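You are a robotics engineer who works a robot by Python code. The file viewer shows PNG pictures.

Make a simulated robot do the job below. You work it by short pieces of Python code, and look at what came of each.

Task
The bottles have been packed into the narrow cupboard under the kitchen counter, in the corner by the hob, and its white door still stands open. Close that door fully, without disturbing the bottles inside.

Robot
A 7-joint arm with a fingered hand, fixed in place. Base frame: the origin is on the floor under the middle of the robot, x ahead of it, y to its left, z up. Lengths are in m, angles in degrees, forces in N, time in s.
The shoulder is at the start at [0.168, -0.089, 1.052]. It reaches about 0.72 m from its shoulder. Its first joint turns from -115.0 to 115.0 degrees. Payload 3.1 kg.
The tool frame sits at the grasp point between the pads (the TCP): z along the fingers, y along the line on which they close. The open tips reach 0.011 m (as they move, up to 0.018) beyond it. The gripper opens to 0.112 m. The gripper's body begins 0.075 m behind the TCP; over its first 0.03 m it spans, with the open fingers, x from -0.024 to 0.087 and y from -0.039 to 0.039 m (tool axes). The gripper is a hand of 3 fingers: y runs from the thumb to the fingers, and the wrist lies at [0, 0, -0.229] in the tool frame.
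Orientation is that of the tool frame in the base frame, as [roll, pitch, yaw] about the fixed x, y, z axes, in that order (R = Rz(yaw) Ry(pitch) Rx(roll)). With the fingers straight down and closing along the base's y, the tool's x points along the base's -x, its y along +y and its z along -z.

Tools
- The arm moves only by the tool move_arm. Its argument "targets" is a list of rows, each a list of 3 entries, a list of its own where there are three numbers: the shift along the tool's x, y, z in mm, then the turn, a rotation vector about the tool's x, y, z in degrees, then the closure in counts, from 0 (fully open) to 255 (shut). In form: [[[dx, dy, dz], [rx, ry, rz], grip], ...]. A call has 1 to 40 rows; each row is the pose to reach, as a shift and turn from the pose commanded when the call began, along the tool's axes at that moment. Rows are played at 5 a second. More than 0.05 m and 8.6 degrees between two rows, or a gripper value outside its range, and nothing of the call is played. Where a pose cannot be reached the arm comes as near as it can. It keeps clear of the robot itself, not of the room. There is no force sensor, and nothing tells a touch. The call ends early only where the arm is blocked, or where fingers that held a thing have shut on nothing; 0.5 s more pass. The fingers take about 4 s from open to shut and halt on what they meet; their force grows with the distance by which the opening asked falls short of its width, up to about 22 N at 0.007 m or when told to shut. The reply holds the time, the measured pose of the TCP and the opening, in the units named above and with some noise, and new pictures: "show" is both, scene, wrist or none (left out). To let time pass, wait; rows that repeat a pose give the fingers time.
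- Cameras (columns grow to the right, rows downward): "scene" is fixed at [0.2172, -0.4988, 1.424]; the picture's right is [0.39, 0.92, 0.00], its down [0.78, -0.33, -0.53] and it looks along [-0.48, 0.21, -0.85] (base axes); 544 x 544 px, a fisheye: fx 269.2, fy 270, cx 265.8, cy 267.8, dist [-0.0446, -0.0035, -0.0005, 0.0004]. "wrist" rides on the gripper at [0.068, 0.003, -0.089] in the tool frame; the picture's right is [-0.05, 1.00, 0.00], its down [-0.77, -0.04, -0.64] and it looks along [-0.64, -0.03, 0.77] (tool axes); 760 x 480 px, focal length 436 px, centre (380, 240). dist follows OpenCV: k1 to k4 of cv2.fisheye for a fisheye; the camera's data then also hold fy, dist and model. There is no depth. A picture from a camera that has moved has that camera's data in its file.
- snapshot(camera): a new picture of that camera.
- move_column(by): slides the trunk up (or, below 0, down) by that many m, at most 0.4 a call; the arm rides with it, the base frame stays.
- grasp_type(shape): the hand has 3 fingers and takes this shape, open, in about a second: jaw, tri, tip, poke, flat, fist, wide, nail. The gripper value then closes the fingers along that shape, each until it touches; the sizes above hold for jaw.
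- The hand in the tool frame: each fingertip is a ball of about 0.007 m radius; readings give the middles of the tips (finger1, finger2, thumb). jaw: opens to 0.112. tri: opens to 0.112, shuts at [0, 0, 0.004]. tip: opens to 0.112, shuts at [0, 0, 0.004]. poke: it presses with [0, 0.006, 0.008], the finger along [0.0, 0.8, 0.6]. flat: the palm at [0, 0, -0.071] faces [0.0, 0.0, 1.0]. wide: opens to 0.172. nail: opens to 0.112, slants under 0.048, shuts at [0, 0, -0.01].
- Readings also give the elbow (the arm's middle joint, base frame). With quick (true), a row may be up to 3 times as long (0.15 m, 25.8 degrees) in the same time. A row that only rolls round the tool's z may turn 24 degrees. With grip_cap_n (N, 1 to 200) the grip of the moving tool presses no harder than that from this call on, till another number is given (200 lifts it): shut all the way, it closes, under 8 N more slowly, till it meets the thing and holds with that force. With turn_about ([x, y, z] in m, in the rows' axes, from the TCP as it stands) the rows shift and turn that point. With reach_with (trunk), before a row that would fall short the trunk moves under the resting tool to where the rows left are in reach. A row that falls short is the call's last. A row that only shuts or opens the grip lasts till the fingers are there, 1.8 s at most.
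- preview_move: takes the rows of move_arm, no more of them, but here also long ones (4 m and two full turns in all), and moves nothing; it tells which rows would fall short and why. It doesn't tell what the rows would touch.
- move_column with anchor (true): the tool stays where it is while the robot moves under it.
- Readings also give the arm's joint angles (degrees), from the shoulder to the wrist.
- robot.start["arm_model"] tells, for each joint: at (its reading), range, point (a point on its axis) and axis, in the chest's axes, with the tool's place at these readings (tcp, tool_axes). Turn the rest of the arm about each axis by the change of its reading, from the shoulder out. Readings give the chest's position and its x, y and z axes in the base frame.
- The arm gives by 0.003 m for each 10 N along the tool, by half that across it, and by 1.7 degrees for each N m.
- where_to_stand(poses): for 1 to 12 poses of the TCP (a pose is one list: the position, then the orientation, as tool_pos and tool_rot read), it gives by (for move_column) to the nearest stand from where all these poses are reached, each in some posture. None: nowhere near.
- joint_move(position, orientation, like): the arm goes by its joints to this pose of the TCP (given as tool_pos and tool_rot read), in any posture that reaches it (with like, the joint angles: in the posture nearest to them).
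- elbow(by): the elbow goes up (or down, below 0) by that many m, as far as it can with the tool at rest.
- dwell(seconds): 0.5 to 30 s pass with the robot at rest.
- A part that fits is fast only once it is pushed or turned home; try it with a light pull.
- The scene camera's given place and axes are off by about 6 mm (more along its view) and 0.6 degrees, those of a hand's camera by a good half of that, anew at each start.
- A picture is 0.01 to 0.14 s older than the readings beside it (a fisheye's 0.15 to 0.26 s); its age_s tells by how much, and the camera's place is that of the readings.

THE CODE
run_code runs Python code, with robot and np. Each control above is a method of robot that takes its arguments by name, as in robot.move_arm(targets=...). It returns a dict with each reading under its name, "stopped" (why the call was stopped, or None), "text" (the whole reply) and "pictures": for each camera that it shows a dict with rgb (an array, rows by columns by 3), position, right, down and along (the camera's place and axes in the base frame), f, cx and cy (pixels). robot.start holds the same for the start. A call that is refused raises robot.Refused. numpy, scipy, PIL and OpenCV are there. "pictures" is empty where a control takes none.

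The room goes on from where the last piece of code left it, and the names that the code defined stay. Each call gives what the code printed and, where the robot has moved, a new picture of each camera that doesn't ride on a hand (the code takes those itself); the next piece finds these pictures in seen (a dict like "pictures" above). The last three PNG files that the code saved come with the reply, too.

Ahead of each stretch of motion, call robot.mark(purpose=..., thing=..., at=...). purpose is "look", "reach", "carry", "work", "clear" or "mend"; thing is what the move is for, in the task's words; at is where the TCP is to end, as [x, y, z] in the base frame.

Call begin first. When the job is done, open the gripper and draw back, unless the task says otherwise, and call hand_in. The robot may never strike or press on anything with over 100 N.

Request:
begin()

```text
The code runs in /workdir/runs/start0.
clock: 0.0
tool_pos: [0.4197, -0.0444, 0.9879]
tool_rot: [180.0, -0.1, -180.0]
opening: 0.1118
shape: jaw
fingertips: [[0.0097, 0.062, 0.005], [-0.0102, 0.0616, 0.0046], [-0.0004, -0.0639, 0.0042]]
joint angles: [39.3, -49.2, 2.1, 119.2, 0.0, 58.8, -80.1]
elbow: [0.21, -0.0825, 1.3072]
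trunk travel left (down, up): [-0.649, 0.341]
chest position: [-0.0002, 0.0012, 1.0724]
chest axes: [[1.0, -0.0004, -0.001], [0.0004, 1.0, -0.0002], [0.001, 0.0002, 1.0]]
at 0 s; pictures: scene
```

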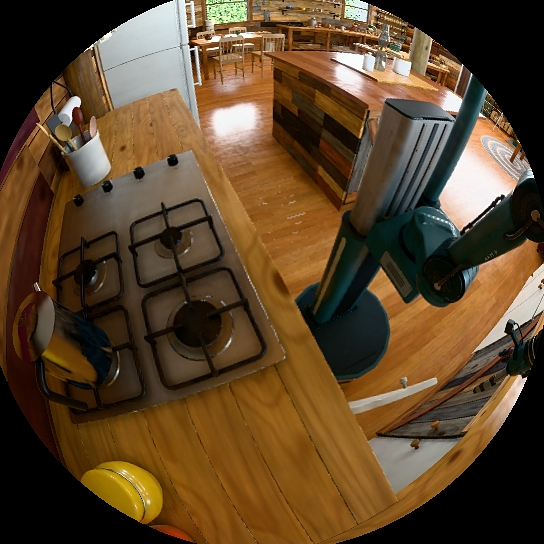

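```python
from PIL import Image
import cv2
print({k:v for k,v in robot.start.items() if k not in('pictures',)})
s=robot.snapshot(camera='scene'); w=robot.snapshot(camera='wrist')
S=s['pictures']['scene']; W=w['pictures']['wrist']
for p in (S,W): print({k:v for k,v in p.items() if k!='rgb'})
Image.fromarray(S['rgb']).crop((300,280,544,544)).resize((976,1056),Image.LANCZOS).save('s.png')
Image.fromarray(W['rgb']).save('w.png')
```

```text
{'stopped': None, 'text': 'clock: 0.0\ntool_pos: [0.4197, -0.0444, 0.9879]\ntool_rot: [180.0, -0.1, -180.0]\nopening: 0.1118\nshape: jaw\nfingertips: [[0.0097, 0.062, 0.005], [-0.0102, 0.0616, 0.0046], [-0.0004, -0.0639, 0.0042]]\njoint angles: [39.3, -49.2, 2.1, 119.2, 0.0, 58.8, -80.1]\nelbow: [0.21, -0.0825, 1.3072]\ntrunk travel left (down, up): [-0.649, 0.341]\nchest position: [-0.0002, 0.0012, 1.0724]\nchest axes: [[1.0, -0.0004, -0.001], [0.0004, 1.0, -0.0002], [0.001, 0.0002, 1.0]]', 'clock': 0.0, 'tool_pos': [0.4197, -0.0444, 0.9879], 'tool_rot': [180.0, -0.1, -180.0], 'opening': 0.1118, 'shape': 'jaw', 'fingertips': [[0.0097, 0.062, 0.005], [-0.0102, 0.0616, 0.0046], [-0.0004, -0.0639, 0.0042]], 'joint angles': [39.3, -49.2, 2.1, 119.2, 0.0, 58.8, -80.1], 'elbow': [0.21, -0.0825, 1.3072], 'trunk travel left (down, up)': [-0.649, 0.341], 'chest position': [-0.0002, 0.0012, 1.0724], 'chest axes': [[1.0, -0.0004, -0.001], [0.0004, 1.0, -0.0002], [0.001, 0.0002, 1.0]], 'arm_model': {'at': [39.33, -49.24, 2.06, 119.16, 0.02, 58.77, -80.1], 'range': [[-112.0, 112.0], [-135.0, 135.0], [-18.0, 155.0], [2.0, 147.0], [-164.0, 164.0], [-115.0, 115.0], [-172.0, 172.0]], 'point': [[0.059, -0.0002, -0.0998], [0.1673, -0.089, -0.0197], [0.1672, -0.089, 0.0003], [0.2083, -0.0818, 0.2344], [0.2866, -0.0682, 0.2254], [0.4168, -0.0454, 0.1455], [0.4169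, -0.0454, 0.0755]], 'axis': [[0.001, 0.0002, -1.0], [0.001, 0.0002, -1.0], [-0.1721, 0.9851, 0.0001], [-0.1721, 0.9851, 0.0001], [0.8429, 0.1473, -0.5175], [-0.1719, 0.9851, 0.0003], [0.0011, 0.0005, -1.0]], 'slides': [False, False, False, False, False, False, False], 'tcp': [0.417, -0.0453, -0.0833], 'tool_axes': [[-1.0, 0.0, -0.0011], [0.0, 1.0, 0.0005], [0.0011, 0.0005, -1.0]]}}
{'position': array([ 0.2172, -0.4988,  1.424 ]), 'right': array([0.3934, 0.9194, 0.    ]), 'down': array([ 0.7819, -0.3346, -0.526 ]), 'along': array([-0.4836,  0.2069, -0.8505]), 'f': 269.2, 'cx': 265.8, 'cy': 267.8, 'fy': 270.0, 'dist': array([-0.0446, -0.0035, -0.0005,  0.0004]), 'model': 'fisheye', 'age_s': 0.184}
{'position': array([ 0.3509, -0.0434,  1.0777]), 'right': array([4.57e-02, 9.99e-01, 6.00e-04]), 'down': array([ 0.7717, -0.0357,  0.635 ]), 'along': array([ 0.6343, -0.0286, -0.7726]), 'f': 436.1, 'cx': 380.0, 'cy': 240.0, 'age_s': 0.031}
at 0 s; pictures: s.png, w.png
```

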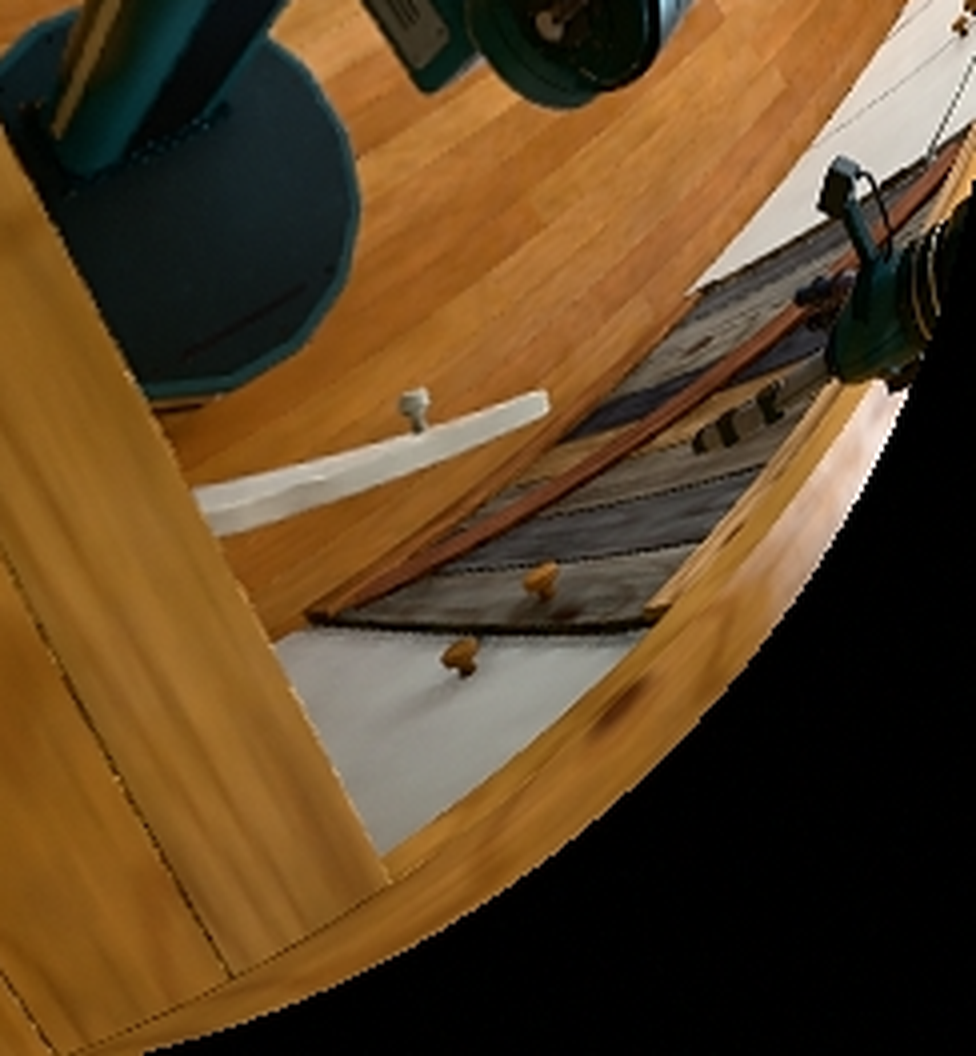

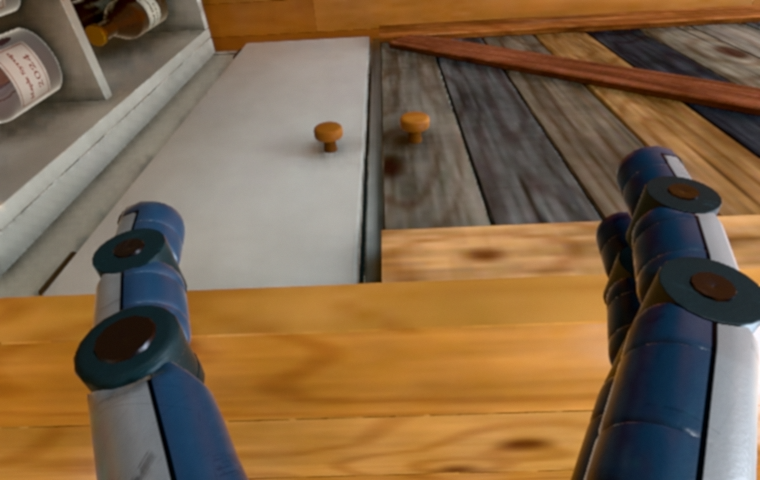

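```python
def ray(P,u,v):
    if P.get('model')=='fisheye':
        K=np.array([[P['f'],0,P['cx']],[0,P['fy'],P['cy']],[0,0,1]])
        x,y=cv2.fisheye.undistortPoints(np.array([[[u,v]]],float),K,np.array(P['dist']))[0,0]
    else:
        x,y=(u-P['cx'])/P['f'],(v-P['cy'])/P['f']
    d=x*P['right']+y*P['down']+P['along']; return d/np.linalg.norm(d)
def hit(P,u,v,ax,val):
    d=ray(P,u,v); return P['position']+d*(val-P['position'][ax])/d[ax]
def proj(P,X):
    X=np.atleast_2d(X)-P['position']
    c=np.stack([X@P['right'],X@P['down'],X@P['along']],1)
    if P.get('model')=='fisheye':
        r=np.hypot(c[:,0],c[:,1]); th=np.arctan2(r,c[:,2]); k=P['dist']
        td=th*(1+k[0]*th**2+k[1]*th**4+k[2]*th**6+k[3]*th**8)
        return np.stack([P['cx']+P['f']*td*c[:,0]/r,P['cy']+P['fy']*td*c[:,1]/r],1)
    return np.stack([P['cx']+P['f']*c[:,0]/c[:,2],P['cy']+P['f']*c[:,1]/c[:,2]],1)
def tri(obs):
    A=np.zeros((3,3));b=np.zeros(3)
    for P,u,v in obs:
        d=ray(P,u,v);M=np.eye(3)-np.outer(d,d);A+=M;b+=M@P['position']
    X=np.linalg.solve(A,b)
    return X,[np.round(proj(P,X)[0]-[u,v],1) for P,u,v in obs]
np.set_printoptions(precision=3,suppress=True)
c=lambda x,y:(300+(x+.5)/4-.5,280+(y+.5)/4-.5)
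print('knob1',tri([(S,*c(457,655)),(W,328,130)]))
print('knob2',tri([(S,*c(540,579)),(W,415,120)]))
print('wood door top corner',tri([(S,*c(645,610)),(W,382,231)]))
print('wood door bottom corner',tri([(S,*c(305,612)),(W,379,27)]))
for z in (0.75,0.8,0.85,0.9,.92):
    print(z)
    for n,p in dict(tipo=(545,391),tipi=(550,412),ho=(195,490),hi=(215,535),knob=(414,402),corner=(388,880),e1=(0,130),e2=(660,620),e3=(840,385)).items():
        print('  ',n,hit(S,*c(*p),2,z))
    print('  W edge',hit(W,0,297,2,z),hit(W,380,283,2,z))
print('floor',hit(W,215,52,2,0),hit(W,200,0,2,0))
Image.fromarray(W['rgb'][::-1,::-1]).resize((1520,960),Image.LANCZOS).save('w.png')
Image.fromarray(S['rgb']).crop((335,355,455,435)).resize((1200,800),Image.BICUBIC).save('s.png')
```

```text
knob1 (array([ 0.567, -0.115,  0.598]), [array([1.1, 1.2]), array([-0.9, -6. ])])
knob2 (array([ 0.558, -0.013,  0.6  ]), [array([1. , 1.1]), array([-0.6, -5.9])])
wood door top corner (array([ 0.57 , -0.053,  0.791]), [array([1.3, 0.6]), array([-1.8, -6.2])])
wood door bottom corner (array([ 0.572, -0.055,  0.111]), [array([0.6, 1.2]), array([ 0.1, -4.4])])
0.75
   tipo [ 0.367 -0.03   0.75 ]
   tipi [ 0.384 -0.034  0.75 ]
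   ho [ 0.279 -0.3    0.75 ]
   hi [ 0.313 -0.301  0.75 ]
   knob [ 0.309 -0.133  0.75 ]
   corner [ 0.634 -0.299  0.75 ]
   e1 [-0.    -0.306  0.75 ]
   e2 [ 0.607 -0.018  0.75 ]
   e3 [0.595 0.29  0.75 ]
  W edge [ 0.681 -0.473  0.75 ] [ 0.679 -0.058  0.75 ]
0.8
   tipo [ 0.356 -0.065  0.8  ]
   tipi [ 0.371 -0.069  0.8  ]
   ho [ 0.274 -0.315  0.8  ]
   hi [ 0.306 -0.316  0.8  ]
   knob [ 0.303 -0.16   0.8  ]
   corner [ 0.603 -0.314  0.8  ]
   e1 [ 0.016 -0.32   0.8  ]
   e2 [ 0.578 -0.053  0.8  ]
   e3 [0.567 0.232 0.8  ]
  W edge [ 0.631 -0.407  0.8  ] [ 0.629 -0.056  0.8  ]
0.85
   tipo [ 0.345 -0.099  0.85 ]
   tipi [ 0.359 -0.103  0.85 ]
   ho [ 0.27  -0.329  0.85 ]
   hi [ 0.299 -0.331  0.85 ]
   knob [ 0.296 -0.187  0.85 ]
   corner [ 0.572 -0.329  0.85 ]
   e1 [ 0.032 -0.335  0.85 ]
   e2 [ 0.549 -0.089  0.85 ]
   e3 [0.539 0.173 0.85 ]
  W edge [ 0.58  -0.342  0.85 ] [ 0.579 -0.054  0.85 ]
0.9
   tipo [ 0.334 -0.134  0.9  ]
   tipi [ 0.347 -0.138  0.9  ]
   ho [ 0.265 -0.344  0.9  ]
   hi [ 0.292 -0.345  0.9  ]
   knob [ 0.289 -0.214  0.9  ]
   corner [ 0.541 -0.344  0.9  ]
   e1 [ 0.048 -0.349  0.9  ]
   e2 [ 0.52  -0.125  0.9  ]
   e3 [0.511 0.114 0.9  ]
  W edge [ 0.53  -0.276  0.9  ] [ 0.529 -0.051  0.9  ]
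0.92
   tipo [ 0.329 -0.148  0.92 ]
   tipi [ 0.342 -0.151  0.92 ]
   ho [ 0.263 -0.35   0.92 ]
   hi [ 0.289 -0.351  0.92 ]
   knob [ 0.286 -0.225  0.92 ]
   corner [ 0.529 -0.35   0.92 ]
   e1 [ 0.055 -0.355  0.92 ]
   e2 [ 0.509 -0.139  0.92 ]
   e3 [0.5   0.091 0.92 ]
  W edge [ 0.51 -0.25  0.92] [ 0.509 -0.051  0.92 ]
floor [ 0.644 -0.446  0.   ] [ 0.534 -0.448  0.   ]
at 0 s; pictures: w.png, s.png
```

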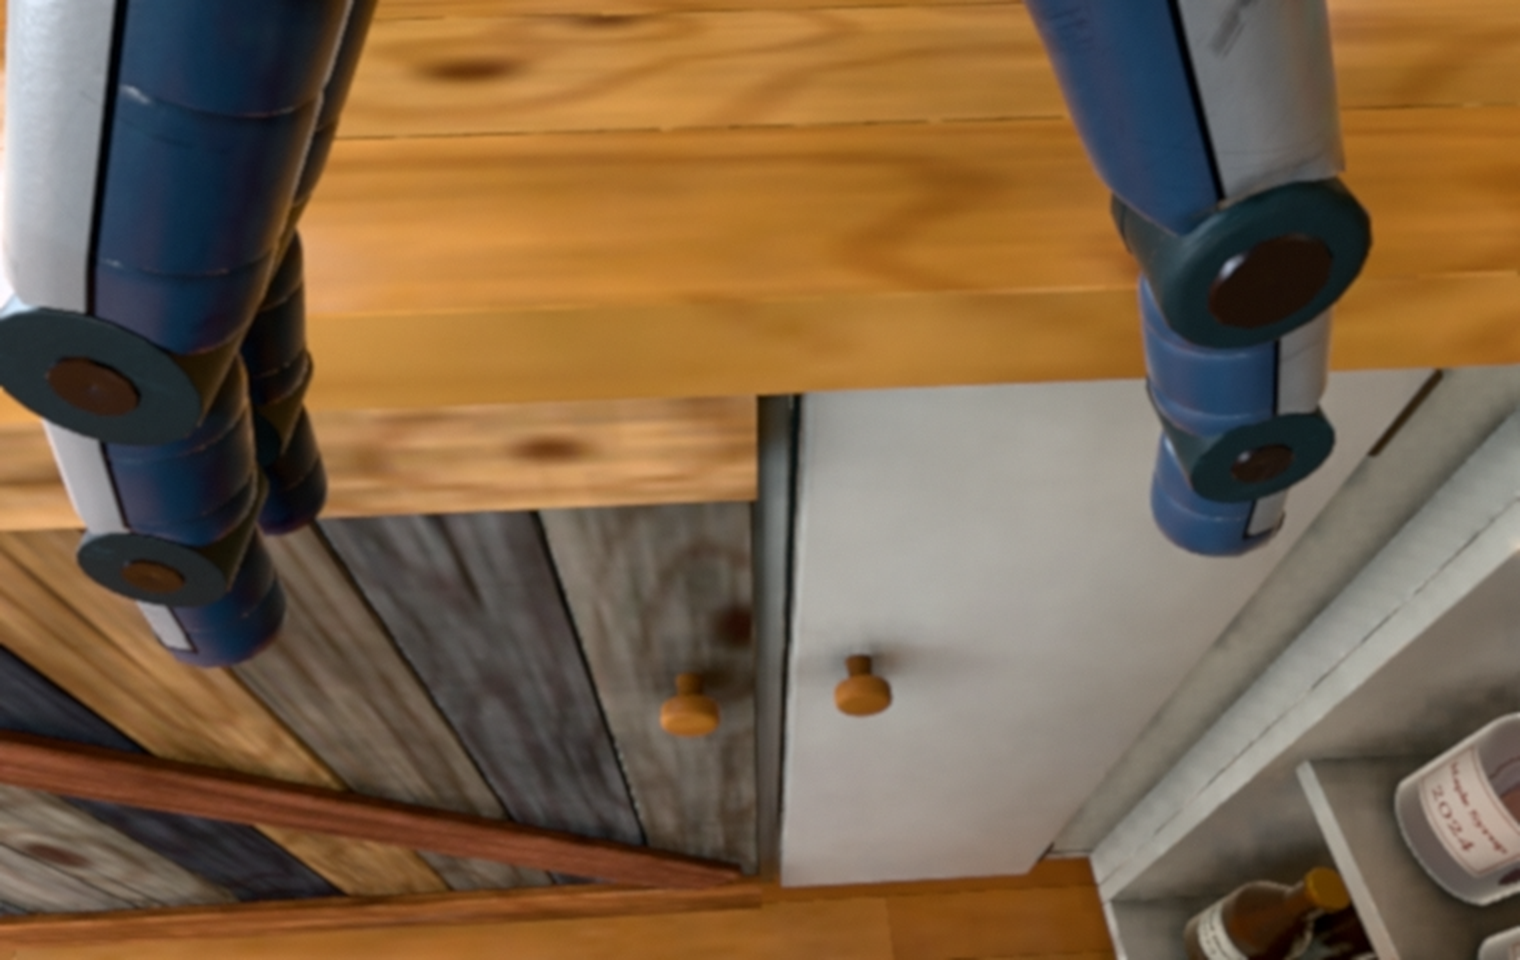

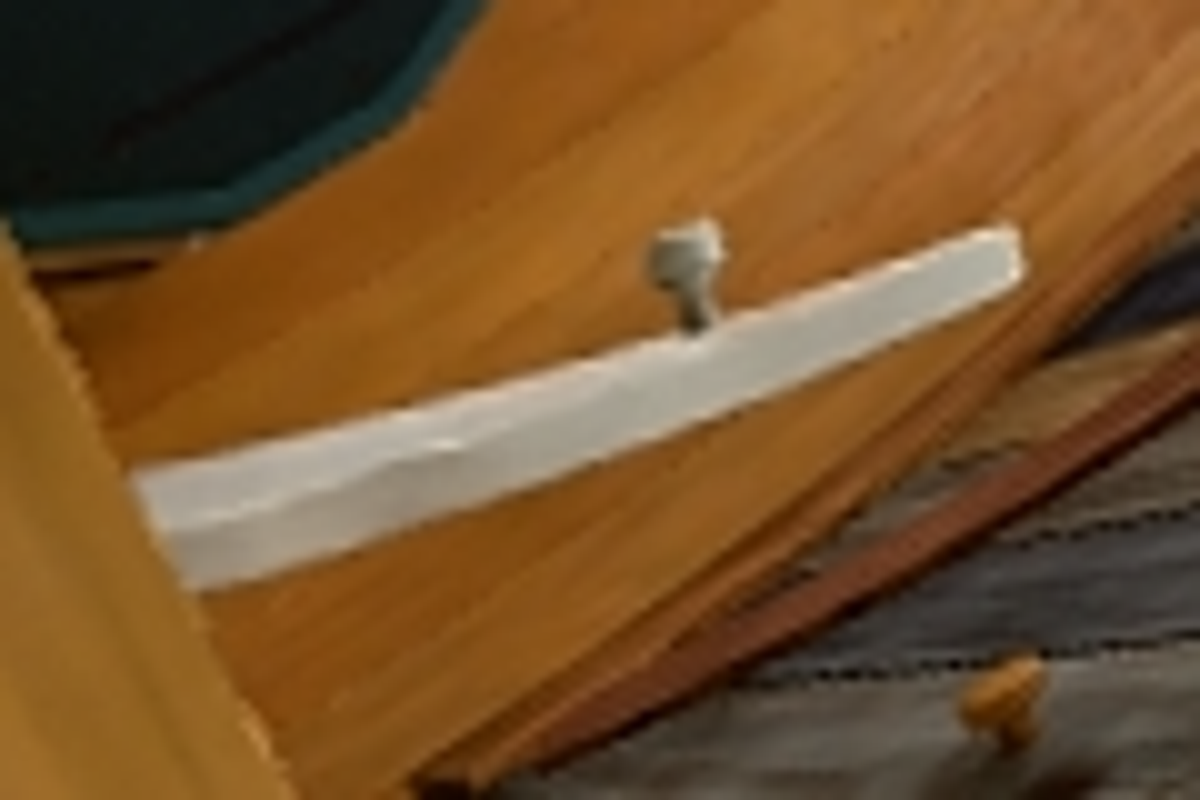

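```python
from scipy.spatial.transform import Rotation as Rot, Slerp
for z in (0.86,0.88,0.89,0.9): print(z,'top edge',hit(W,380,327,2,z),'low edge',hit(W,380,283,2,z),'scene corner',hit(S,*c(388,880),2,z))
w2=lambda x,y:(759-((x+.5)/2-.5),479-((y+.5)/2-.5))
for z in (0.1,0.12,0.14):
    print(z,[hit(W,*w2(*p),2,z) for p in [(783,885),(1028,873),(1090,855),(1103,900),(1118,958)]])
def Rtool(az,tilt):
    # fingers lean from straight down by tilt toward azimuth az; camera behind
    return Rot.from_euler('z',az,degrees=True)*Rot.from_euler('y',-tilt,degrees=True)*Rot.from_matrix(np.diag([-1.,1,-1]))
def pose6(p,R): return [float(x) for x in p]+[float(x) for x in R.as_euler('xyz',degrees=True)]
def rows(p0,R0,poses,grips):
    return [[[float(x) for x in R0.inv().apply(np.array(p)-p0)*1000],[float(x) for x in (R0.inv()*R).as_rotvec(degrees=True)],int(g)] for (p,R),g in zip(poses,grips)]
p0=np.array(robot.start['tool_pos']);R0=Rot.from_euler('xyz',robot.start['tool_rot'],degrees=True)
H=np.array([0.27,-0.38])
def arc(th,r,off,z):
    t=np.radians(th);return np.array([*(H+r*np.array([np.cos(t),np.sin(t)])+off*np.array([-np.sin(t),np.cos(t)])),z])
P=[(np.array([0.30,-0.12,0.93]),Rtool(-25,10)),(arc(75,.2,.05,.8),Rtool(-25,15)),(arc(50,.2,.02,.8),Rtool(-45,22)),(arc(25,.2,.02,.8),Rtool(-65,30)),(arc(0,.2,.02,.8),Rtool(-80,40))]
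for p,R in P: print(p,R.as_matrix()[:,2])
print(robot.where_to_stand(poses=[pose6(*x) for x in P])['text'])
print(robot.preview_move(targets=rows(p0,R0,P,[255]*5))['text'])
Image.fromarray(S['rgb']).crop((290,60,544,400)).resize((1016,1360),Image.LANCZOS).save('s.png')
```

```text
0.86 top edge [ 0.617 -0.055  0.86 ] low edge [ 0.569 -0.053  0.86 ] scene corner [ 0.566 -0.332  0.86 ]
0.88 top edge [ 0.592 -0.054  0.88 ] low edge [ 0.549 -0.052  0.88 ] scene corner [ 0.554 -0.338  0.88 ]
0.89 top edge [ 0.58  -0.054  0.89 ] low edge [ 0.539 -0.052  0.89 ] scene corner [ 0.548 -0.341  0.89 ]
0.9 top edge [ 0.568 -0.053  0.9  ] low edge [ 0.529 -0.051  0.9  ] scene corner [ 0.541 -0.344  0.9  ]
0.1 [array([ 0.601, -0.08 ,  0.1  ]), array([ 0.601, -0.34 ,  0.1  ]), array([ 0.616, -0.41 ,  0.1  ]), array([ 0.571, -0.411,  0.1  ]), array([ 0.518, -0.41 ,  0.1  ])]
0.12 [array([ 0.596, -0.079,  0.12 ]), array([ 0.596, -0.334,  0.12 ]), array([ 0.611, -0.403,  0.12 ]), array([ 0.567, -0.403,  0.12 ]), array([ 0.514, -0.403,  0.12 ])]
0.14 [array([ 0.591, -0.079,  0.14 ]), array([ 0.591, -0.327,  0.14 ]), array([ 0.605, -0.395,  0.14 ]), array([ 0.562, -0.396,  0.14 ]), array([ 0.511, -0.395,  0.14 ])]
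[ 0.3  -0.12  0.93] [ 0.157 -0.073 -0.985]
[ 0.273 -0.174  0.8  ] [ 0.235 -0.109 -0.966]
[ 0.383 -0.214  0.8  ] [ 0.265 -0.265 -0.927]
[ 0.443 -0.277  0.8  ] [ 0.211 -0.453 -0.866]
[ 0.47 -0.36  0.8 ] [ 0.112 -0.633 -0.766]
by: -0.2
would fall short: row 2 (row 2: joint 2, 7 at its end (1 is at the shoulder); short by 0.008 m and 1.0 degrees; another posture of the arm reaches the last pose; with reach_with the robot looks for a place from which the rows are in reach)
fingertips at the last pose, as now bent (base frame): [[0.529, -0.345, 0.791], [0.532, -0.361, 0.803], [0.407, -0.374, 0.798]]
at 0 s; pictures: scene, s.png
```

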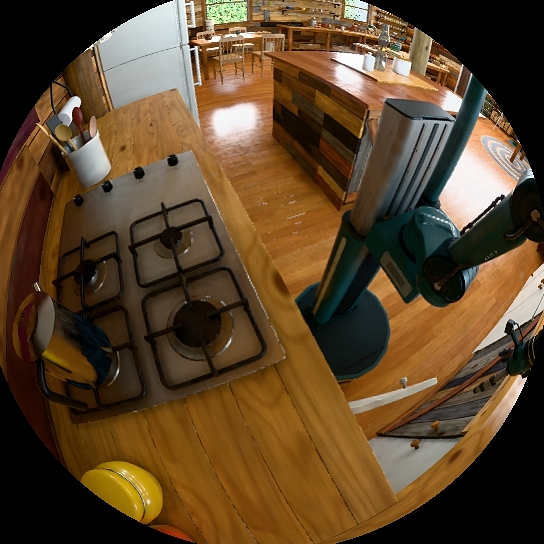

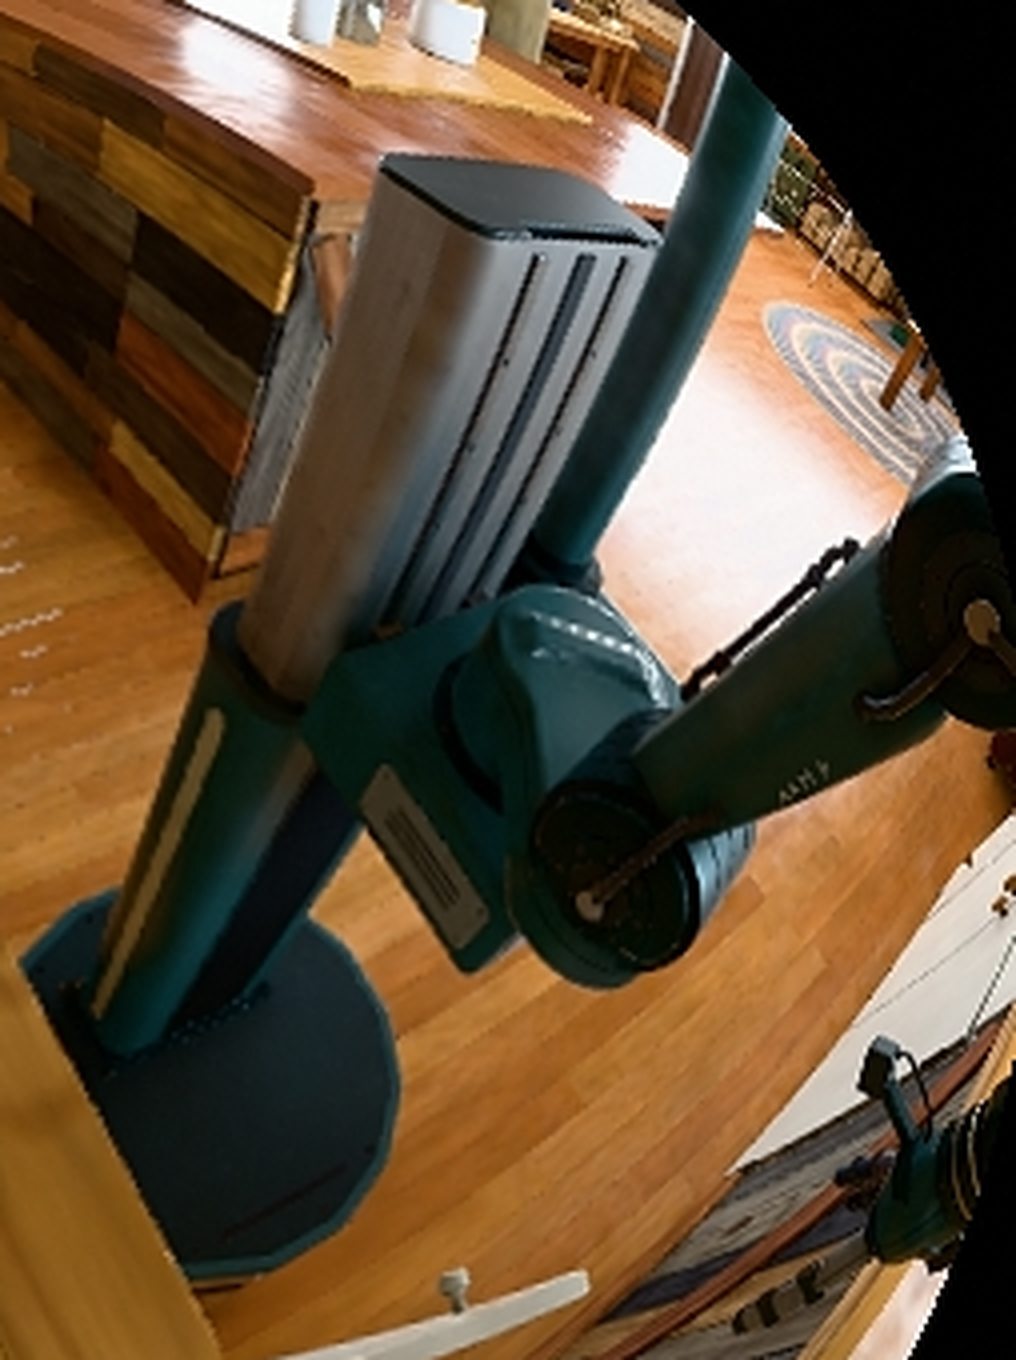

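```python
from scipy.optimize import least_squares
from scipy.interpolate import PchipInterpolator, CubicSpline
AM=robot.start['arm_model']
def fk(q,chest=np.array([0,0.0012,1.0724])):
    R=np.eye(3);t=np.zeros(3);pts=[]
    for i in range(7):
        p=np.array(AM['point'][i]);a=np.array(AM['axis'][i]);pts.append(R@p+t+chest)
        Ri=Rot.from_rotvec(a*np.radians(q[i]-AM['at'][i])).as_matrix()
        t=t+R@(p-Ri@p);R=R@Ri
    return R@np.array(AM['tcp'])+t+chest,Rot.from_matrix(R@np.array(AM['tool_axes']).T),np.array(pts)
def ik(p,R,j1,q0):
    f=lambda q:np.r_[(fk([j1,*q])[0]-p)*100,(fk([j1,*q])[1]*R.inv()).as_rotvec()*10]
    r=least_squares(f,q0);return np.r_[j1,r.x],r.cost
for name,(p,R) in dict(B=(np.array([0.285,-0.15,0.92]),Rtool(-45,5)),C=(arc(75,.2,.045,.79),Rtool(-45,12)),D=(arc(40,.2,.02,.79),Rtool(-60,28)),E=(arc(0,.2,.02,.79),Rtool(-85,50))).items():
    for j1 in (20,0,-20,-40,-60):
        q,cst=ik(p,R,j1,[50-j1,20,120,0,30,-90]);print(name,np.round(q),round(cst,3))
def path(keys,n):
    k=np.array(keys,float);t=k[:,0];f=PchipInterpolator(t,k[:,1:])
    return [(v[:3],Rtool(v[3],v[4])) for v in f(np.linspace(t[0],t[-1],n+1)[1:])]
keys=[[0,*p0,0,0],[8,.285,-.15,.92,-45,5],[13,*arc(75,.2,.045,.79),-45,12],[17,*arc(60,.2,.02,.79),-50,18],[21,*arc(40,.2,.02,.79),-60,28],[25,*arc(20,.2,.02,.79),-72,40],[30,*arc(0,.2,.02,.79),-85,50]]
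PP=path(keys,30)
print(robot.preview_move(targets=rows(p0,R0,PP,[255]*30))['text'])
```

```text
B [ 20.  28. -19. 161.   0.  33. -93.] 0.0
B [   0.   62.  -10.  153.    3.   32. -109.] 0.0
B [ -20.   86.    1.  142.    3.   33. -114.] 0.0
B [ -40.  105.   11.  129.    3.   36. -112.] 0.0
B [ -60.  121.   19.  115.    2.   41. -108.] 0.0
C [  20.   40.   39.  166.   -5.  -37. -101.] 0.0
C [   0.   72.   36.  156.  -14.  -24. -104.] 0.0
C [-20.  94.  37. 144. -27. -13. -92.] 0.0
C [-40. 111.  40. 131. -74.  -5. -42.] 0.0
C [ -60.  126.   44.  118.   33.    8. -144.] 0.0
D [ 20.  10.  43. 144.  25. -34. -84.] 0.0
D [  0.  42.  44. 138.  17. -30. -89.] 0.0
D [-20.  69.  46. 127.  14. -21. -94.] 0.0
D [ -40.   91.   50.  113.   23.  -11. -105.] 0.0
D [-60. 109.  56.  96. -85.   5.   5.] 0.0
E [  20.    8.   62.  107.   66.  -45. -103.] 0.0
E [   0.   36.   64.  102.   61.  -41. -107.] 0.0
E [ -20.   62.   68.   88.   65.  -36. -119.] 0.0
E [ -40.   84.   76.   67.   82.  -31. -141.] 0.0
E [ -60.  103.   99.   16.  123.  -37. -190.] 0.001
every row is in reach
fingertips at the last pose, as now bent (base frame): [[0.53, -0.353, 0.78], [0.531, -0.365, 0.795], [0.406, -0.369, 0.788]]
at 0 s; pictures: scene
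```

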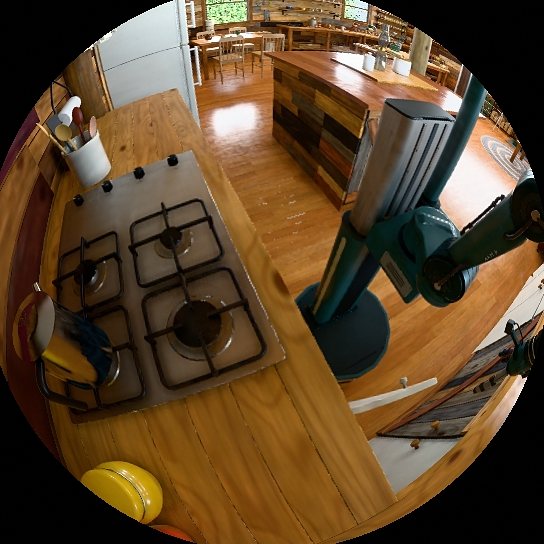

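```python
pB=np.array([.28,-.15,.93]);RB=Rtool(-45,5)
n=13
ss=[(1-np.cos(np.pi*(i+1)/n))/2 for i in range(n)]
PP=[(np.r_[p0[:2]+(pB-p0)[:2]*s,p0[2]+(pB-p0)[2]*s**1.5],Rtool(-45*s,5*s)) for s in ss]
rw=rows(p0,R0,PP,[255]*n)
pv=robot.preview_move(targets=rw)['text'];print(pv)
if pv.startswith('every'):
    robot.mark(purpose='reach',thing='white cupboard door',at=pB.tolist())
    r1=robot.move_arm(targets=rw,show='both',grip_cap_n=10);print(r1['text'])
    W1=robot.snapshot(camera='wrist')['pictures']['wrist'];S1=r1['pictures']['scene']
    Image.fromarray(W1['rgb'][::-1,::-1]).resize((1520,960),Image.LANCZOS).save('w.png')
```

```text
every row is in reach
fingertips at the last pose, as now bent (base frame): [[0.316, -0.1, 0.925], [0.33, -0.114, 0.926], [0.234, -0.195, 0.926]]
clock: 3.1
tool_pos: [0.2771, -0.1514, 0.9308]
tool_rot: [179.6, 4.9, 134.8]
opening: 0.0395
shape: jaw
fingertips: [[0.0103, 0.0235, 0.0043], [-0.0097, 0.0238, 0.0043], [0.0004, -0.0299, 0.003]]
joint angles: [77.6, -77.3, -7.9, 147.7, -5.6, 36.6, -40.8]
elbow: [0.0916, -0.1369, 1.3111]
joints allow a turn about the tool's z of: [210.0, -130.0]
trunk travel left (down, up): [-0.649, 0.341]
chest position: [0.0003, -0.0005, 1.0735]
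chest axes: [[1.0, 0.0, 0.0001], [0.0, 1.0, 0.0004], [-0.0001, -0.0004, 1.0]]
at 4 s; pictures: scene, w.png
```

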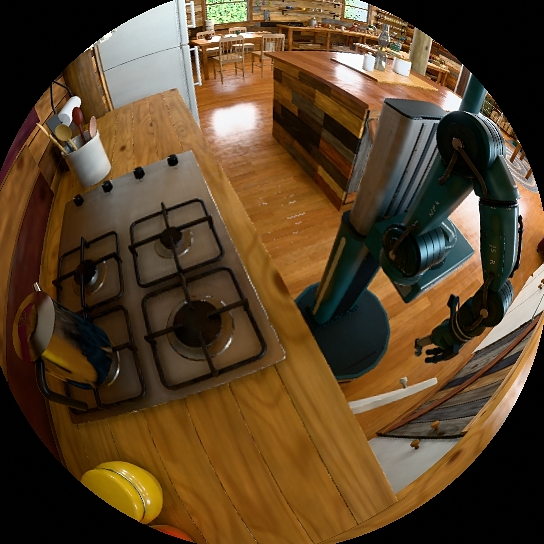

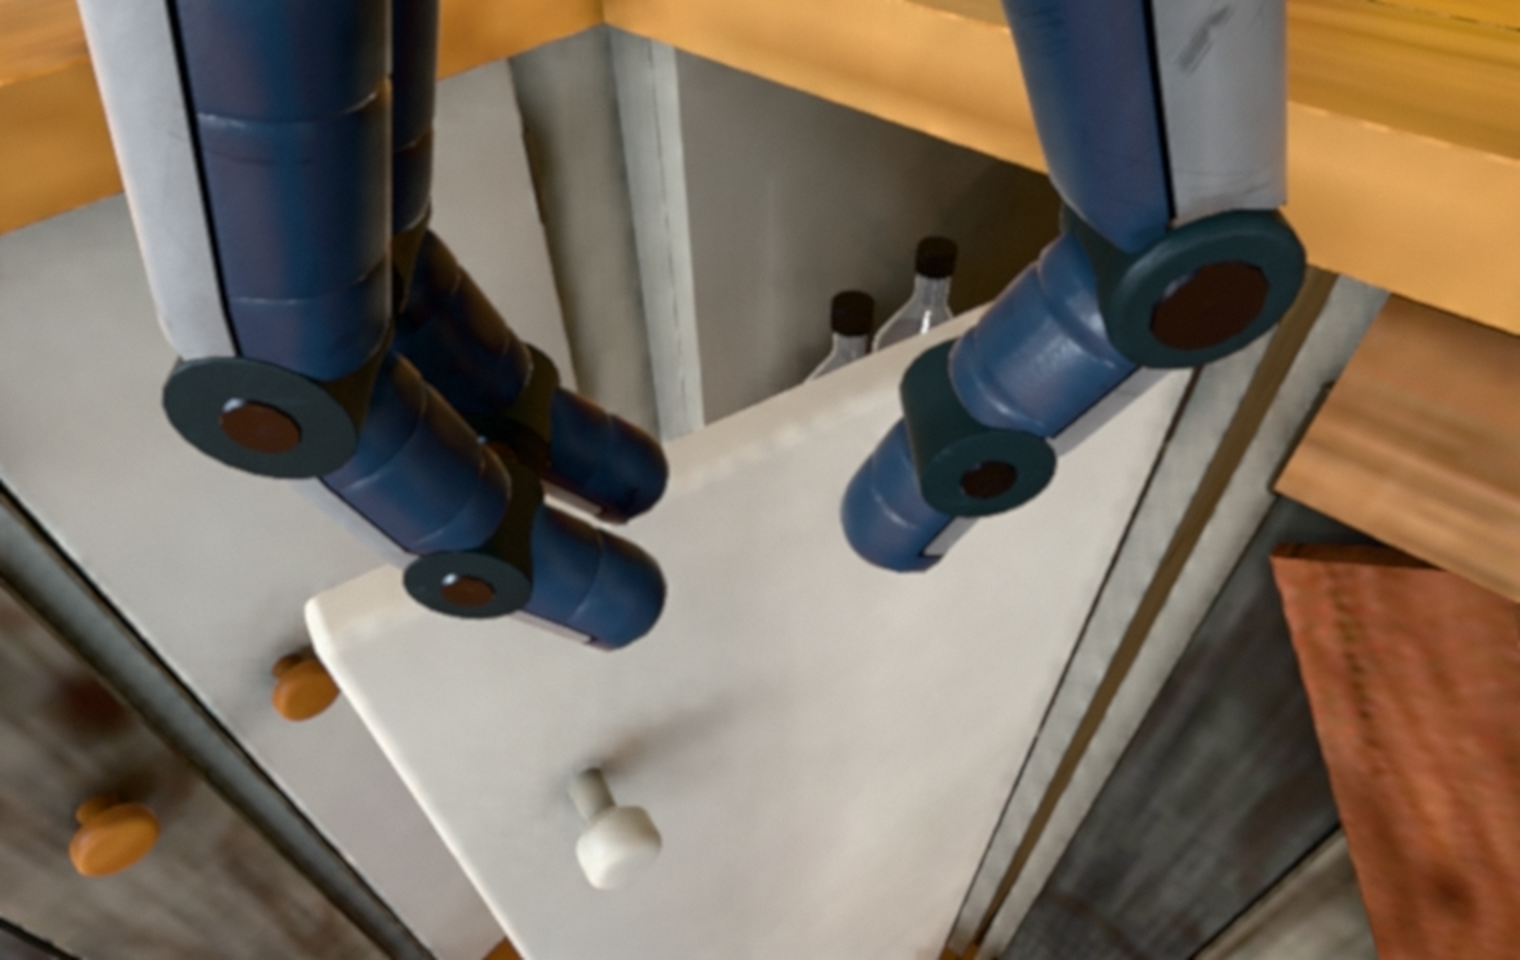

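```python
c10=lambda x,y:(335+(x+.5)/10-.5,355+(y+.5)/10-.5)
print({k:v for k,v in W1.items() if k!='rgb'})
print('knob1 WW',tri([(W,*w2(862,695)),(W1,*w2(303,690))]))
print('knob2 WW',tri([(W,*w2(690,714)),(W1,*w2(114,838))]))
print('white knob',tri([(S,*c10(685,255)),(W1,*w2(619,848))]))
print('tip inner',tri([(S,*c10(1027,275)),(W1,*w2(303,600))]))
print('tip outer',tri([(S,*c10(1015,228)),(W1,*w2(322,655))]))
for z in (.86,.87,.88,.89):
    print(z,'counter low corner',hit(W1,*w2(605,24),2,z),hit(W1,*w2(0,237),2,z),hit(W1,*w2(1519,335),2,z),'W',hit(W,0,297,2,z),hit(W,380,283,2,z))
for z in (.83,.84,.85,.86):
    print(z,'door inner top edge',[hit(W1,*w2(*p),2,z) for p in [(310,598),(670,441),(990,303)]],'S',[hit(S,*c10(*p),2,z) for p in [(1025,277),(600,457),(195,592)]])
def vline(P,a,b):
    n=np.cross(ray(P,*a),ray(P,*b));n/=np.linalg.norm(n);return n,n@P['position']
def vx(l):
    A=[];b=[]
    for P,pts in l:
        for p in pts:
            d=ray(P,*w2(*p))[:2];d/=np.linalg.norm(d);n=np.array([-d[1],d[0]]);A.append(n);b.append(n@P['position'][:2])
    A=np.array(A);b=np.array(b);x=np.linalg.lstsq(A,b,rcond=None)[0];return x,A@x-b
print('post A',vx([(W,[(1090,853),(1519,410)]),(W1,[(607,30),(662,430)])]))
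print('post B',vx([(W,[(1105,885),(1519,494)]),(W1,[(651,45),(686,425)])]))
print('post C',vx([(W,[(1113,900),(1519,552)]),(W1,[(675,50),(704,420)])]))
for y in(-.37,-.38,-.39,-.40):
    print(y,'hinge line',hit(W1,*w2(1195,375),1,y),hit(W1,*w2(950,935),1,y),'post',hit(W1,*w2(1280,330),1,y),hit(W1,*w2(978,940),1,y))
```

```text
{'position': array([ 0.226, -0.097,  1.014]), 'right': array([0.739, 0.673, 0.008]), 'down': array([ 0.477, -0.532,  0.699]), 'along': array([ 0.475, -0.513, -0.715]), 'f': 436.1, 'cx': 380.0, 'cy': 240.0, 'age_s': 0.03}
knob1 WW (array([ 0.573, -0.113,  0.605]), [array([ 0.6, -0.3]), array([-0.5,  0.7])])
knob2 WW (array([ 0.568, -0.013,  0.601]), [array([ 0.3, -0.2]), array([-0.3,  0.4])])
white knob (array([ 0.312, -0.142,  0.773]), [array([1.9, 1.3]), array([-11. ,  -6.3])])
tip inner (array([ 0.356, -0.115,  0.876]), [array([2. , 0.2]), array([-14.8,  -4.5])])
tip outer (array([ 0.344, -0.111,  0.874]), [array([1.8, 0.2]), array([-13.8,  -4.3])])
0.86 counter low corner [ 0.603 -0.394  0.86 ] [ 0.601 -0.119  0.86 ] [ 0.203 -0.399  0.86 ] W [ 0.57  -0.328  0.86 ] [ 0.569 -0.053  0.86 ]
0.87 counter low corner [ 0.579 -0.375  0.87 ] [ 0.576 -0.118  0.87 ] [ 0.204 -0.38   0.87 ] W [ 0.56  -0.315  0.87 ] [ 0.559 -0.053  0.87 ]
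0.88 counter low corner [ 0.554 -0.356  0.88 ] [ 0.552 -0.117  0.88 ] [ 0.206 -0.36   0.88 ] W [ 0.55  -0.302  0.88 ] [ 0.549 -0.052  0.88 ]
0.89 counter low corner [ 0.53  -0.336  0.89 ] [ 0.528 -0.115  0.89 ] [ 0.207 -0.34   0.89 ] W [ 0.54  -0.289  0.89 ] [ 0.539 -0.052  0.89 ]
0.83 door inner top edge [array([ 0.406, -0.118,  0.83 ]), array([ 0.38 , -0.223,  0.83 ]), array([ 0.346, -0.353,  0.83 ])] S [array([ 0.363, -0.089,  0.83 ]), array([ 0.329, -0.221,  0.83 ]), array([ 0.303, -0.324,  0.83 ])]
0.84 door inner top edge [array([ 0.397, -0.117,  0.84 ]), array([ 0.371, -0.216,  0.84 ]), array([ 0.339, -0.339,  0.84 ])] S [array([ 0.36 , -0.096,  0.84 ]), array([ 0.328, -0.226,  0.84 ]), array([ 0.302, -0.327,  0.84 ])]
0.85 door inner top edge [array([ 0.387, -0.116,  0.85 ]), array([ 0.363, -0.209,  0.85 ]), array([ 0.333, -0.325,  0.85 ])] S [array([ 0.358, -0.103,  0.85 ]), array([ 0.326, -0.23 ,  0.85 ]), array([ 0.3 , -0.33,  0.85])]
0.86 door inner top edge [array([ 0.377, -0.115,  0.86 ]), array([ 0.355, -0.202,  0.86 ]), array([ 0.326, -0.311,  0.86 ])] S [array([ 0.355, -0.11 ,  0.86 ]), array([ 0.324, -0.235,  0.86 ]), array([ 0.299, -0.333,  0.86 ])]
post A (array([ 0.614, -0.406]), array([-0.   ,  0.   , -0.002,  0.002]))
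post B (array([ 0.58 , -0.403]), array([ 0.003, -0.003, -0.   ,  0.   ]))
post C (array([ 0.562, -0.404]), array([ 0.001, -0.001, -0.001,  0.001]))
-0.37 hinge line [ 0.274 -0.37   0.824] [ 0.271 -0.37   0.242] post [ 0.257 -0.37   0.851] [ 0.251 -0.37   0.275]
-0.38 hinge line [ 0.276 -0.38   0.817] [ 0.272 -0.38   0.213] post [ 0.258 -0.38   0.845] [ 0.251 -0.38   0.248]
-0.39 hinge line [ 0.278 -0.39   0.81 ] [ 0.274 -0.39   0.185] post [ 0.259 -0.39   0.839] [ 0.252 -0.39   0.22 ]
-0.4 hinge line [ 0.279 -0.4    0.803] [ 0.276 -0.4    0.157] post [ 0.26  -0.4    0.834] [ 0.253 -0.4    0.193]
at 4 s; pictures: none, as the robot has not moved
```

```python
H=np.array([0.281,-0.394])   # on the door's mid plane; half thickness .009
SPH=[((.01,.007,.004),.0075),((-.01,.007,.004),.0075),((0,-.008,.003),.0075),((-.011,.045,-.025),.011),((0,-.042,-.028),.012)]
def contact(th,r,z,az,tilt,gap=0):
    R=Rtool(az,tilt);t=np.radians(th);n=np.array([-np.sin(t),np.cos(t),0])
    sup=max(-R.apply(p)@n+rr for p,rr in SPH)
    return [*arc(th,r,.009+sup+gap,z),az,tilt]
keys=[[0,*pB,-45,5],[1,pB[0],pB[1]-.002,pB[2]-.008,-44,5.3],
 [5,*contact(75.5,.208,.835,-33,9,.018)],
 [7,*contact(75.5,.205,.817,-32,12,0.002)],
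 [10,*contact(66,.205,.815,-36,19)],
 [14,*contact(49,.205,.813,-47,29)],
 [18,*contact(31,.205,.811,-60,39)],
 [22,*contact(15,.205,.809,-72,47)],
 [27,*contact(4,.205,.808,-80,52)]]
print(np.array(keys))
PP=path(keys,27)
rw=rows(pB,RB,PP,[255]*27)
print(robot.preview_move(targets=rw)['text'])
for p,R in PP[::3]+PP[-1:]: print(p,'wrist',p+R.apply([0,0,-.229]),'cam',p+R.apply([.087,0,-.089]),'body',p+R.apply([-.024,.039,-.075]),'knuckle',p+R.apply([-.02,.056,-.025]))
```

```text
[[  0.      0.28   -0.15    0.93  -45.      5.   ]
 [  1.      0.28   -0.152   0.922 -44.      5.3  ]
 [  5.      0.276  -0.178   0.835 -33.      9.   ]
 [  7.      0.293  -0.185   0.817 -32.     12.   ]
 [ 10.      0.336  -0.194   0.815 -36.     19.   ]
 [ 14.      0.394  -0.221   0.813 -47.     29.   ]
 [ 18.      0.443  -0.265   0.811 -60.     39.   ]
 [ 22.      0.472  -0.316   0.809 -72.     47.   ]
 [ 27.      0.484  -0.355   0.808 -80.     52.   ]]
every row is in reach
fingertips at the last pose, as now bent (base frame): [[0.489, -0.352, 0.798], [0.491, -0.364, 0.814], [0.47, -0.36, 0.807]]
[ 0.28  -0.152  0.922] wrist [ 0.265 -0.137  1.15 ] cam [ 0.212 -0.086  1.003] body [ 0.319 -0.136  0.999] knuckle [ 0.332 -0.124  0.949]
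[ 0.277 -0.172  0.853] wrist [ 0.251 -0.154  1.08 ] cam [ 0.196 -0.116  0.93 ] body [ 0.31  -0.148  0.931] knuckle [ 0.322 -0.135  0.881]
[ 0.293 -0.185  0.817] wrist [ 0.252 -0.16   1.041] cam [ 0.205 -0.13   0.886] body [ 0.32  -0.156  0.895] knuckle [ 0.335 -0.145  0.846]
[ 0.336 -0.194  0.815] wrist [ 0.275 -0.15   1.032] cam [ 0.246 -0.129  0.871] body [ 0.357 -0.161  0.894] knuckle [ 0.377 -0.155  0.845]
[ 0.381 -0.213  0.813] wrist [ 0.307 -0.142  1.018] cam [ 0.296 -0.131  0.854] body [ 0.399 -0.176  0.891] knuckle [ 0.424 -0.177  0.845]
[ 0.421 -0.241  0.812] wrist [ 0.344 -0.138  1.002] cam [ 0.348 -0.144  0.837] body [ 0.439 -0.2    0.888] knuckle [ 0.467 -0.21   0.844]
[ 0.452 -0.278  0.81 ] wrist [ 0.384 -0.143  0.983] cam [ 0.396 -0.167  0.82 ] body [ 0.473 -0.232  0.883] knuckle [ 0.501 -0.252  0.842]
[ 0.472 -0.316  0.809] wrist [ 0.421 -0.157  0.965] cam [ 0.434 -0.198  0.806] body [ 0.498 -0.267  0.878] knuckle [ 0.524 -0.294  0.841]
[ 0.481 -0.342  0.808] wrist [ 0.443 -0.169  0.954] cam [ 0.455 -0.221  0.798] body [ 0.51  -0.292  0.874] knuckle [ 0.535 -0.324  0.84 ]
[ 0.484 -0.355  0.808] wrist [ 0.452 -0.177  0.949] cam [ 0.462 -0.233  0.794] body [ 0.514 -0.304  0.873] knuckle [ 0.538 -0.338  0.839]
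at 4 s; pictures: scene
```

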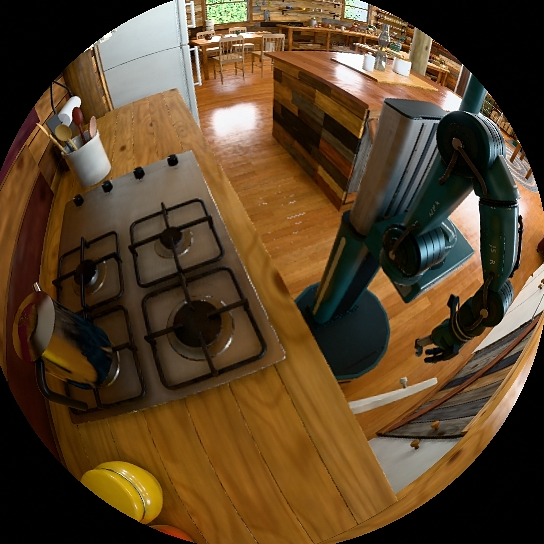

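```python
keys=keys[:5]+[[14,*contact(49,.202,.813,-47,29)],[18,*contact(31,.2,.811,-60,39)],[22,*contact(14,.198,.808,-72,47)],[27,*contact(3,.197,.806,-80,52)]]
PP=path(keys,32)
rw=rows(pB,RB,PP,[255]*32)
pv=robot.preview_move(targets=rw)['text'];print(pv)
if pv.startswith('every'):
    pC,RC=PP[-1]
    robot.mark(purpose='work',thing='white cupboard door',at=pC.tolist())
    r2=robot.move_arm(targets=rw,show='both');print(r2['text'],pC,pose6(pC,RC))
    W2=robot.snapshot(camera='wrist')['pictures']['wrist'];S2=r2['pictures']['scene']
    Image.fromarray(W2['rgb'][::-1,::-1]).resize((1520,960),Image.LANCZOS).save('w.png')
```

```text
every row is in reach
fingertips at the last pose, as now bent (base frame): [[0.482, -0.356, 0.796], [0.484, -0.368, 0.812], [0.463, -0.364, 0.805]]
clock: 11.7
tool_pos: [0.4759, -0.3592, 0.8062]
tool_rot: [180.0, 51.8, 100.2]
opening: 0.0
shape: jaw
fingertips: [[0.0098, 0.0007, 0.0033], [-0.0108, 0.0013, 0.0035], [0.0002, -0.0059, 0.0023]]
joint angles: [80.6, -73.8, 66.7, 86.2, -84.3, 49.0, 54.9]
elbow: [0.314, -0.1635, 1.1363]
joints allow a turn about the tool's z of: [150.0, -250.0]
trunk travel left (down, up): [-0.649, 0.341]
chest position: [0.0018, -0.0008, 1.0726]
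chest axes: [[1.0, 0.0, -0.001], [0.0, 1.0, 0.0007], [0.001, -0.0007, 1.0]] [ 0.476 -0.359  0.806] [0.4764275759506497, -0.35883773523414586, 0.806, 180.0, 52.0, 99.99999999999999]
at 12 s; pictures: scene, w.png
```

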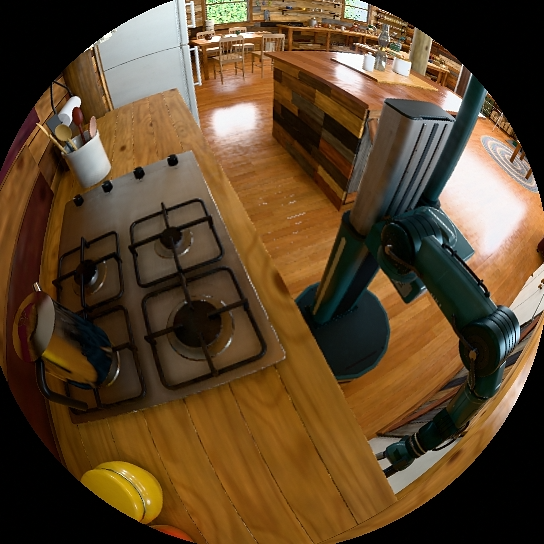

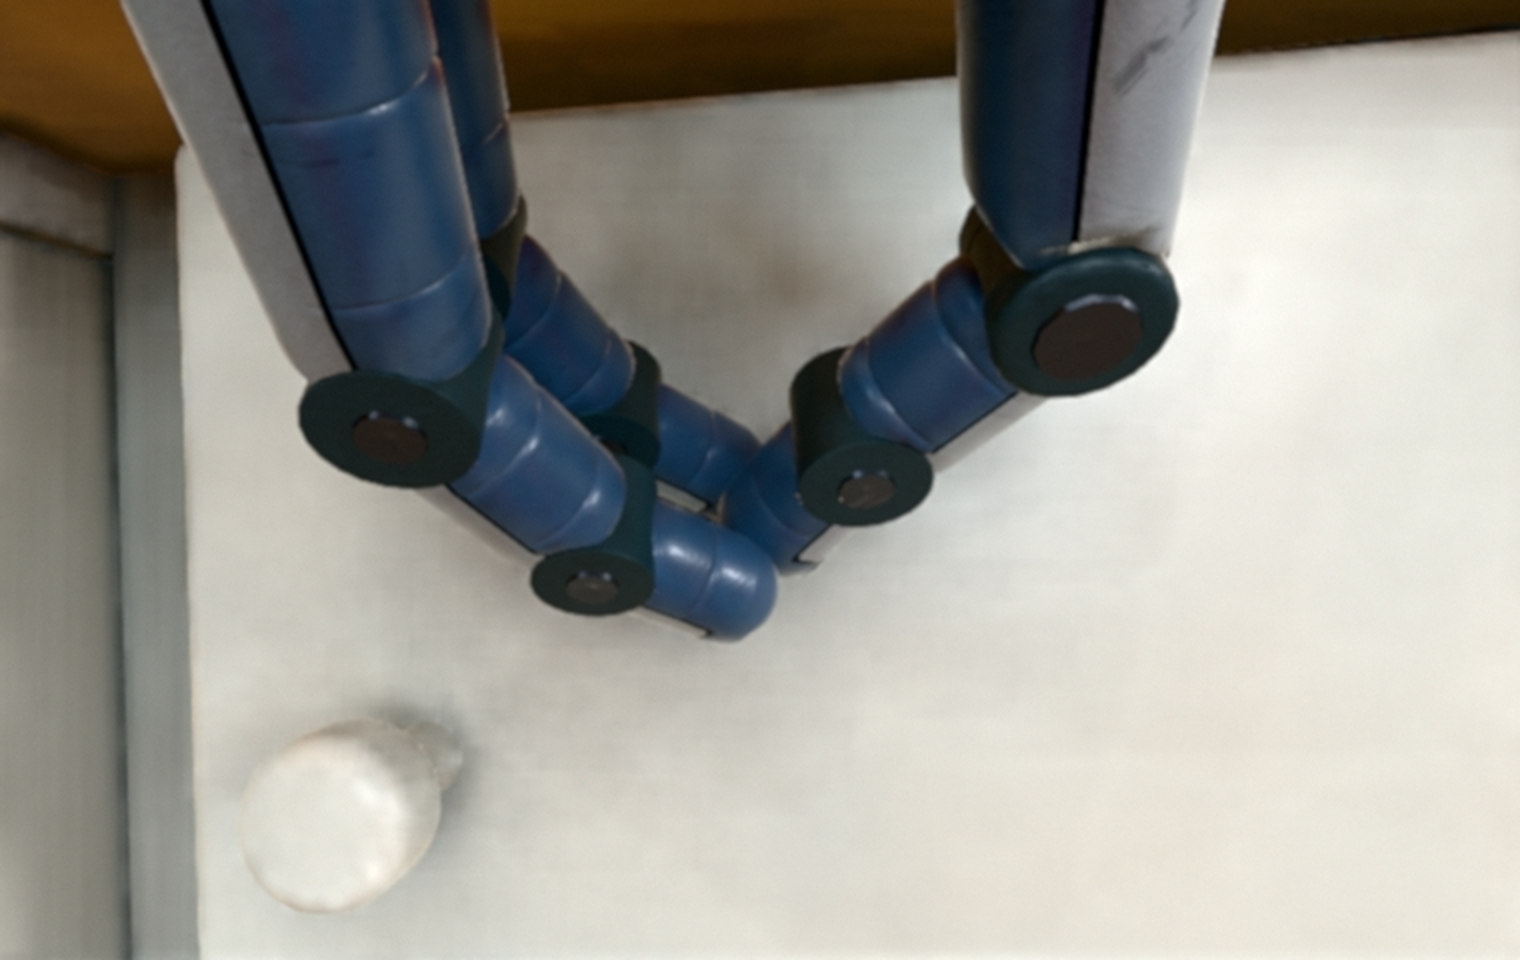

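```python
def topedge(P):
    g=P['rgb'][::-1,::-1,2].astype(float);g=cv2.GaussianBlur(g,(0,0),1.0);out=[]
    for x in list(range(275,465,8))+list(range(630,755,8)):
        col=g[2:150,x];d=np.diff(col);i=int(np.argmax(d))
        if 2<i<len(d)-3:
            w=d[i-2:i+3].clip(0);y=2+i+.5+(w*np.arange(-2,3)).sum()/w.sum();out.append((759-x,479-y))
    return out
def doorline(P,z):
    X=np.array([hit(P,u,v,2,z) for u,v in topedge(P)]);k=np.polyfit(X[:,0],X[:,1],1)
    return round(np.degrees(np.arctan(k[0])),2),round(np.polyval(k,.477),4),round(np.std(np.polyval(k,X[:,0])-X[:,1]),4)
print(W2['position'])
for z in(.868,.872,.876,.88):print(z,doorline(W2,z),hit(W2,*w2(178,143),2,z))
print('corner under the counter',hit(W2,*w2(115,176),2,.881),hit(W2,*w2(170,170),2,.881),hit(W2,*w2(0,133),2,.881))
print('post A',vx([(W,[(1090,853),(1519,410)]),(W1,[(607,30),(662,430)]),(W2,[(112,270),(130,950)])]))
print('tips',[np.array(r2['tool_pos'])+RC.apply(t) for t in r2['fingertips']])
```

```text
[ 0.459 -0.249  0.808]
0.868 (np.float64(3.4), np.float64(-0.376), np.float64(0.0002)) [ 0.569 -0.372  0.868]
0.872 (np.float64(3.4), np.float64(-0.3846), np.float64(0.0002)) [ 0.576 -0.38   0.872]
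0.876 (np.float64(3.4), np.float64(-0.3931), np.float64(0.0002)) [ 0.583 -0.388  0.876]
0.88 (np.float64(3.4), np.float64(-0.4017), np.float64(0.0002)) [ 0.591 -0.396  0.88 ]
corner under the counter [ 0.618 -0.41   0.881] [ 0.605 -0.41   0.881] [ 0.619 -0.387  0.881]
post A (array([ 0.614, -0.406]), array([ 0.   ,  0.   , -0.002,  0.002, -0.001, -0.   ]))
tips [array([ 0.476, -0.356,  0.796]), array([ 0.479, -0.368,  0.813]), array([ 0.47 , -0.362,  0.805])]
at 12 s; pictures: none, as the robot has not moved
```

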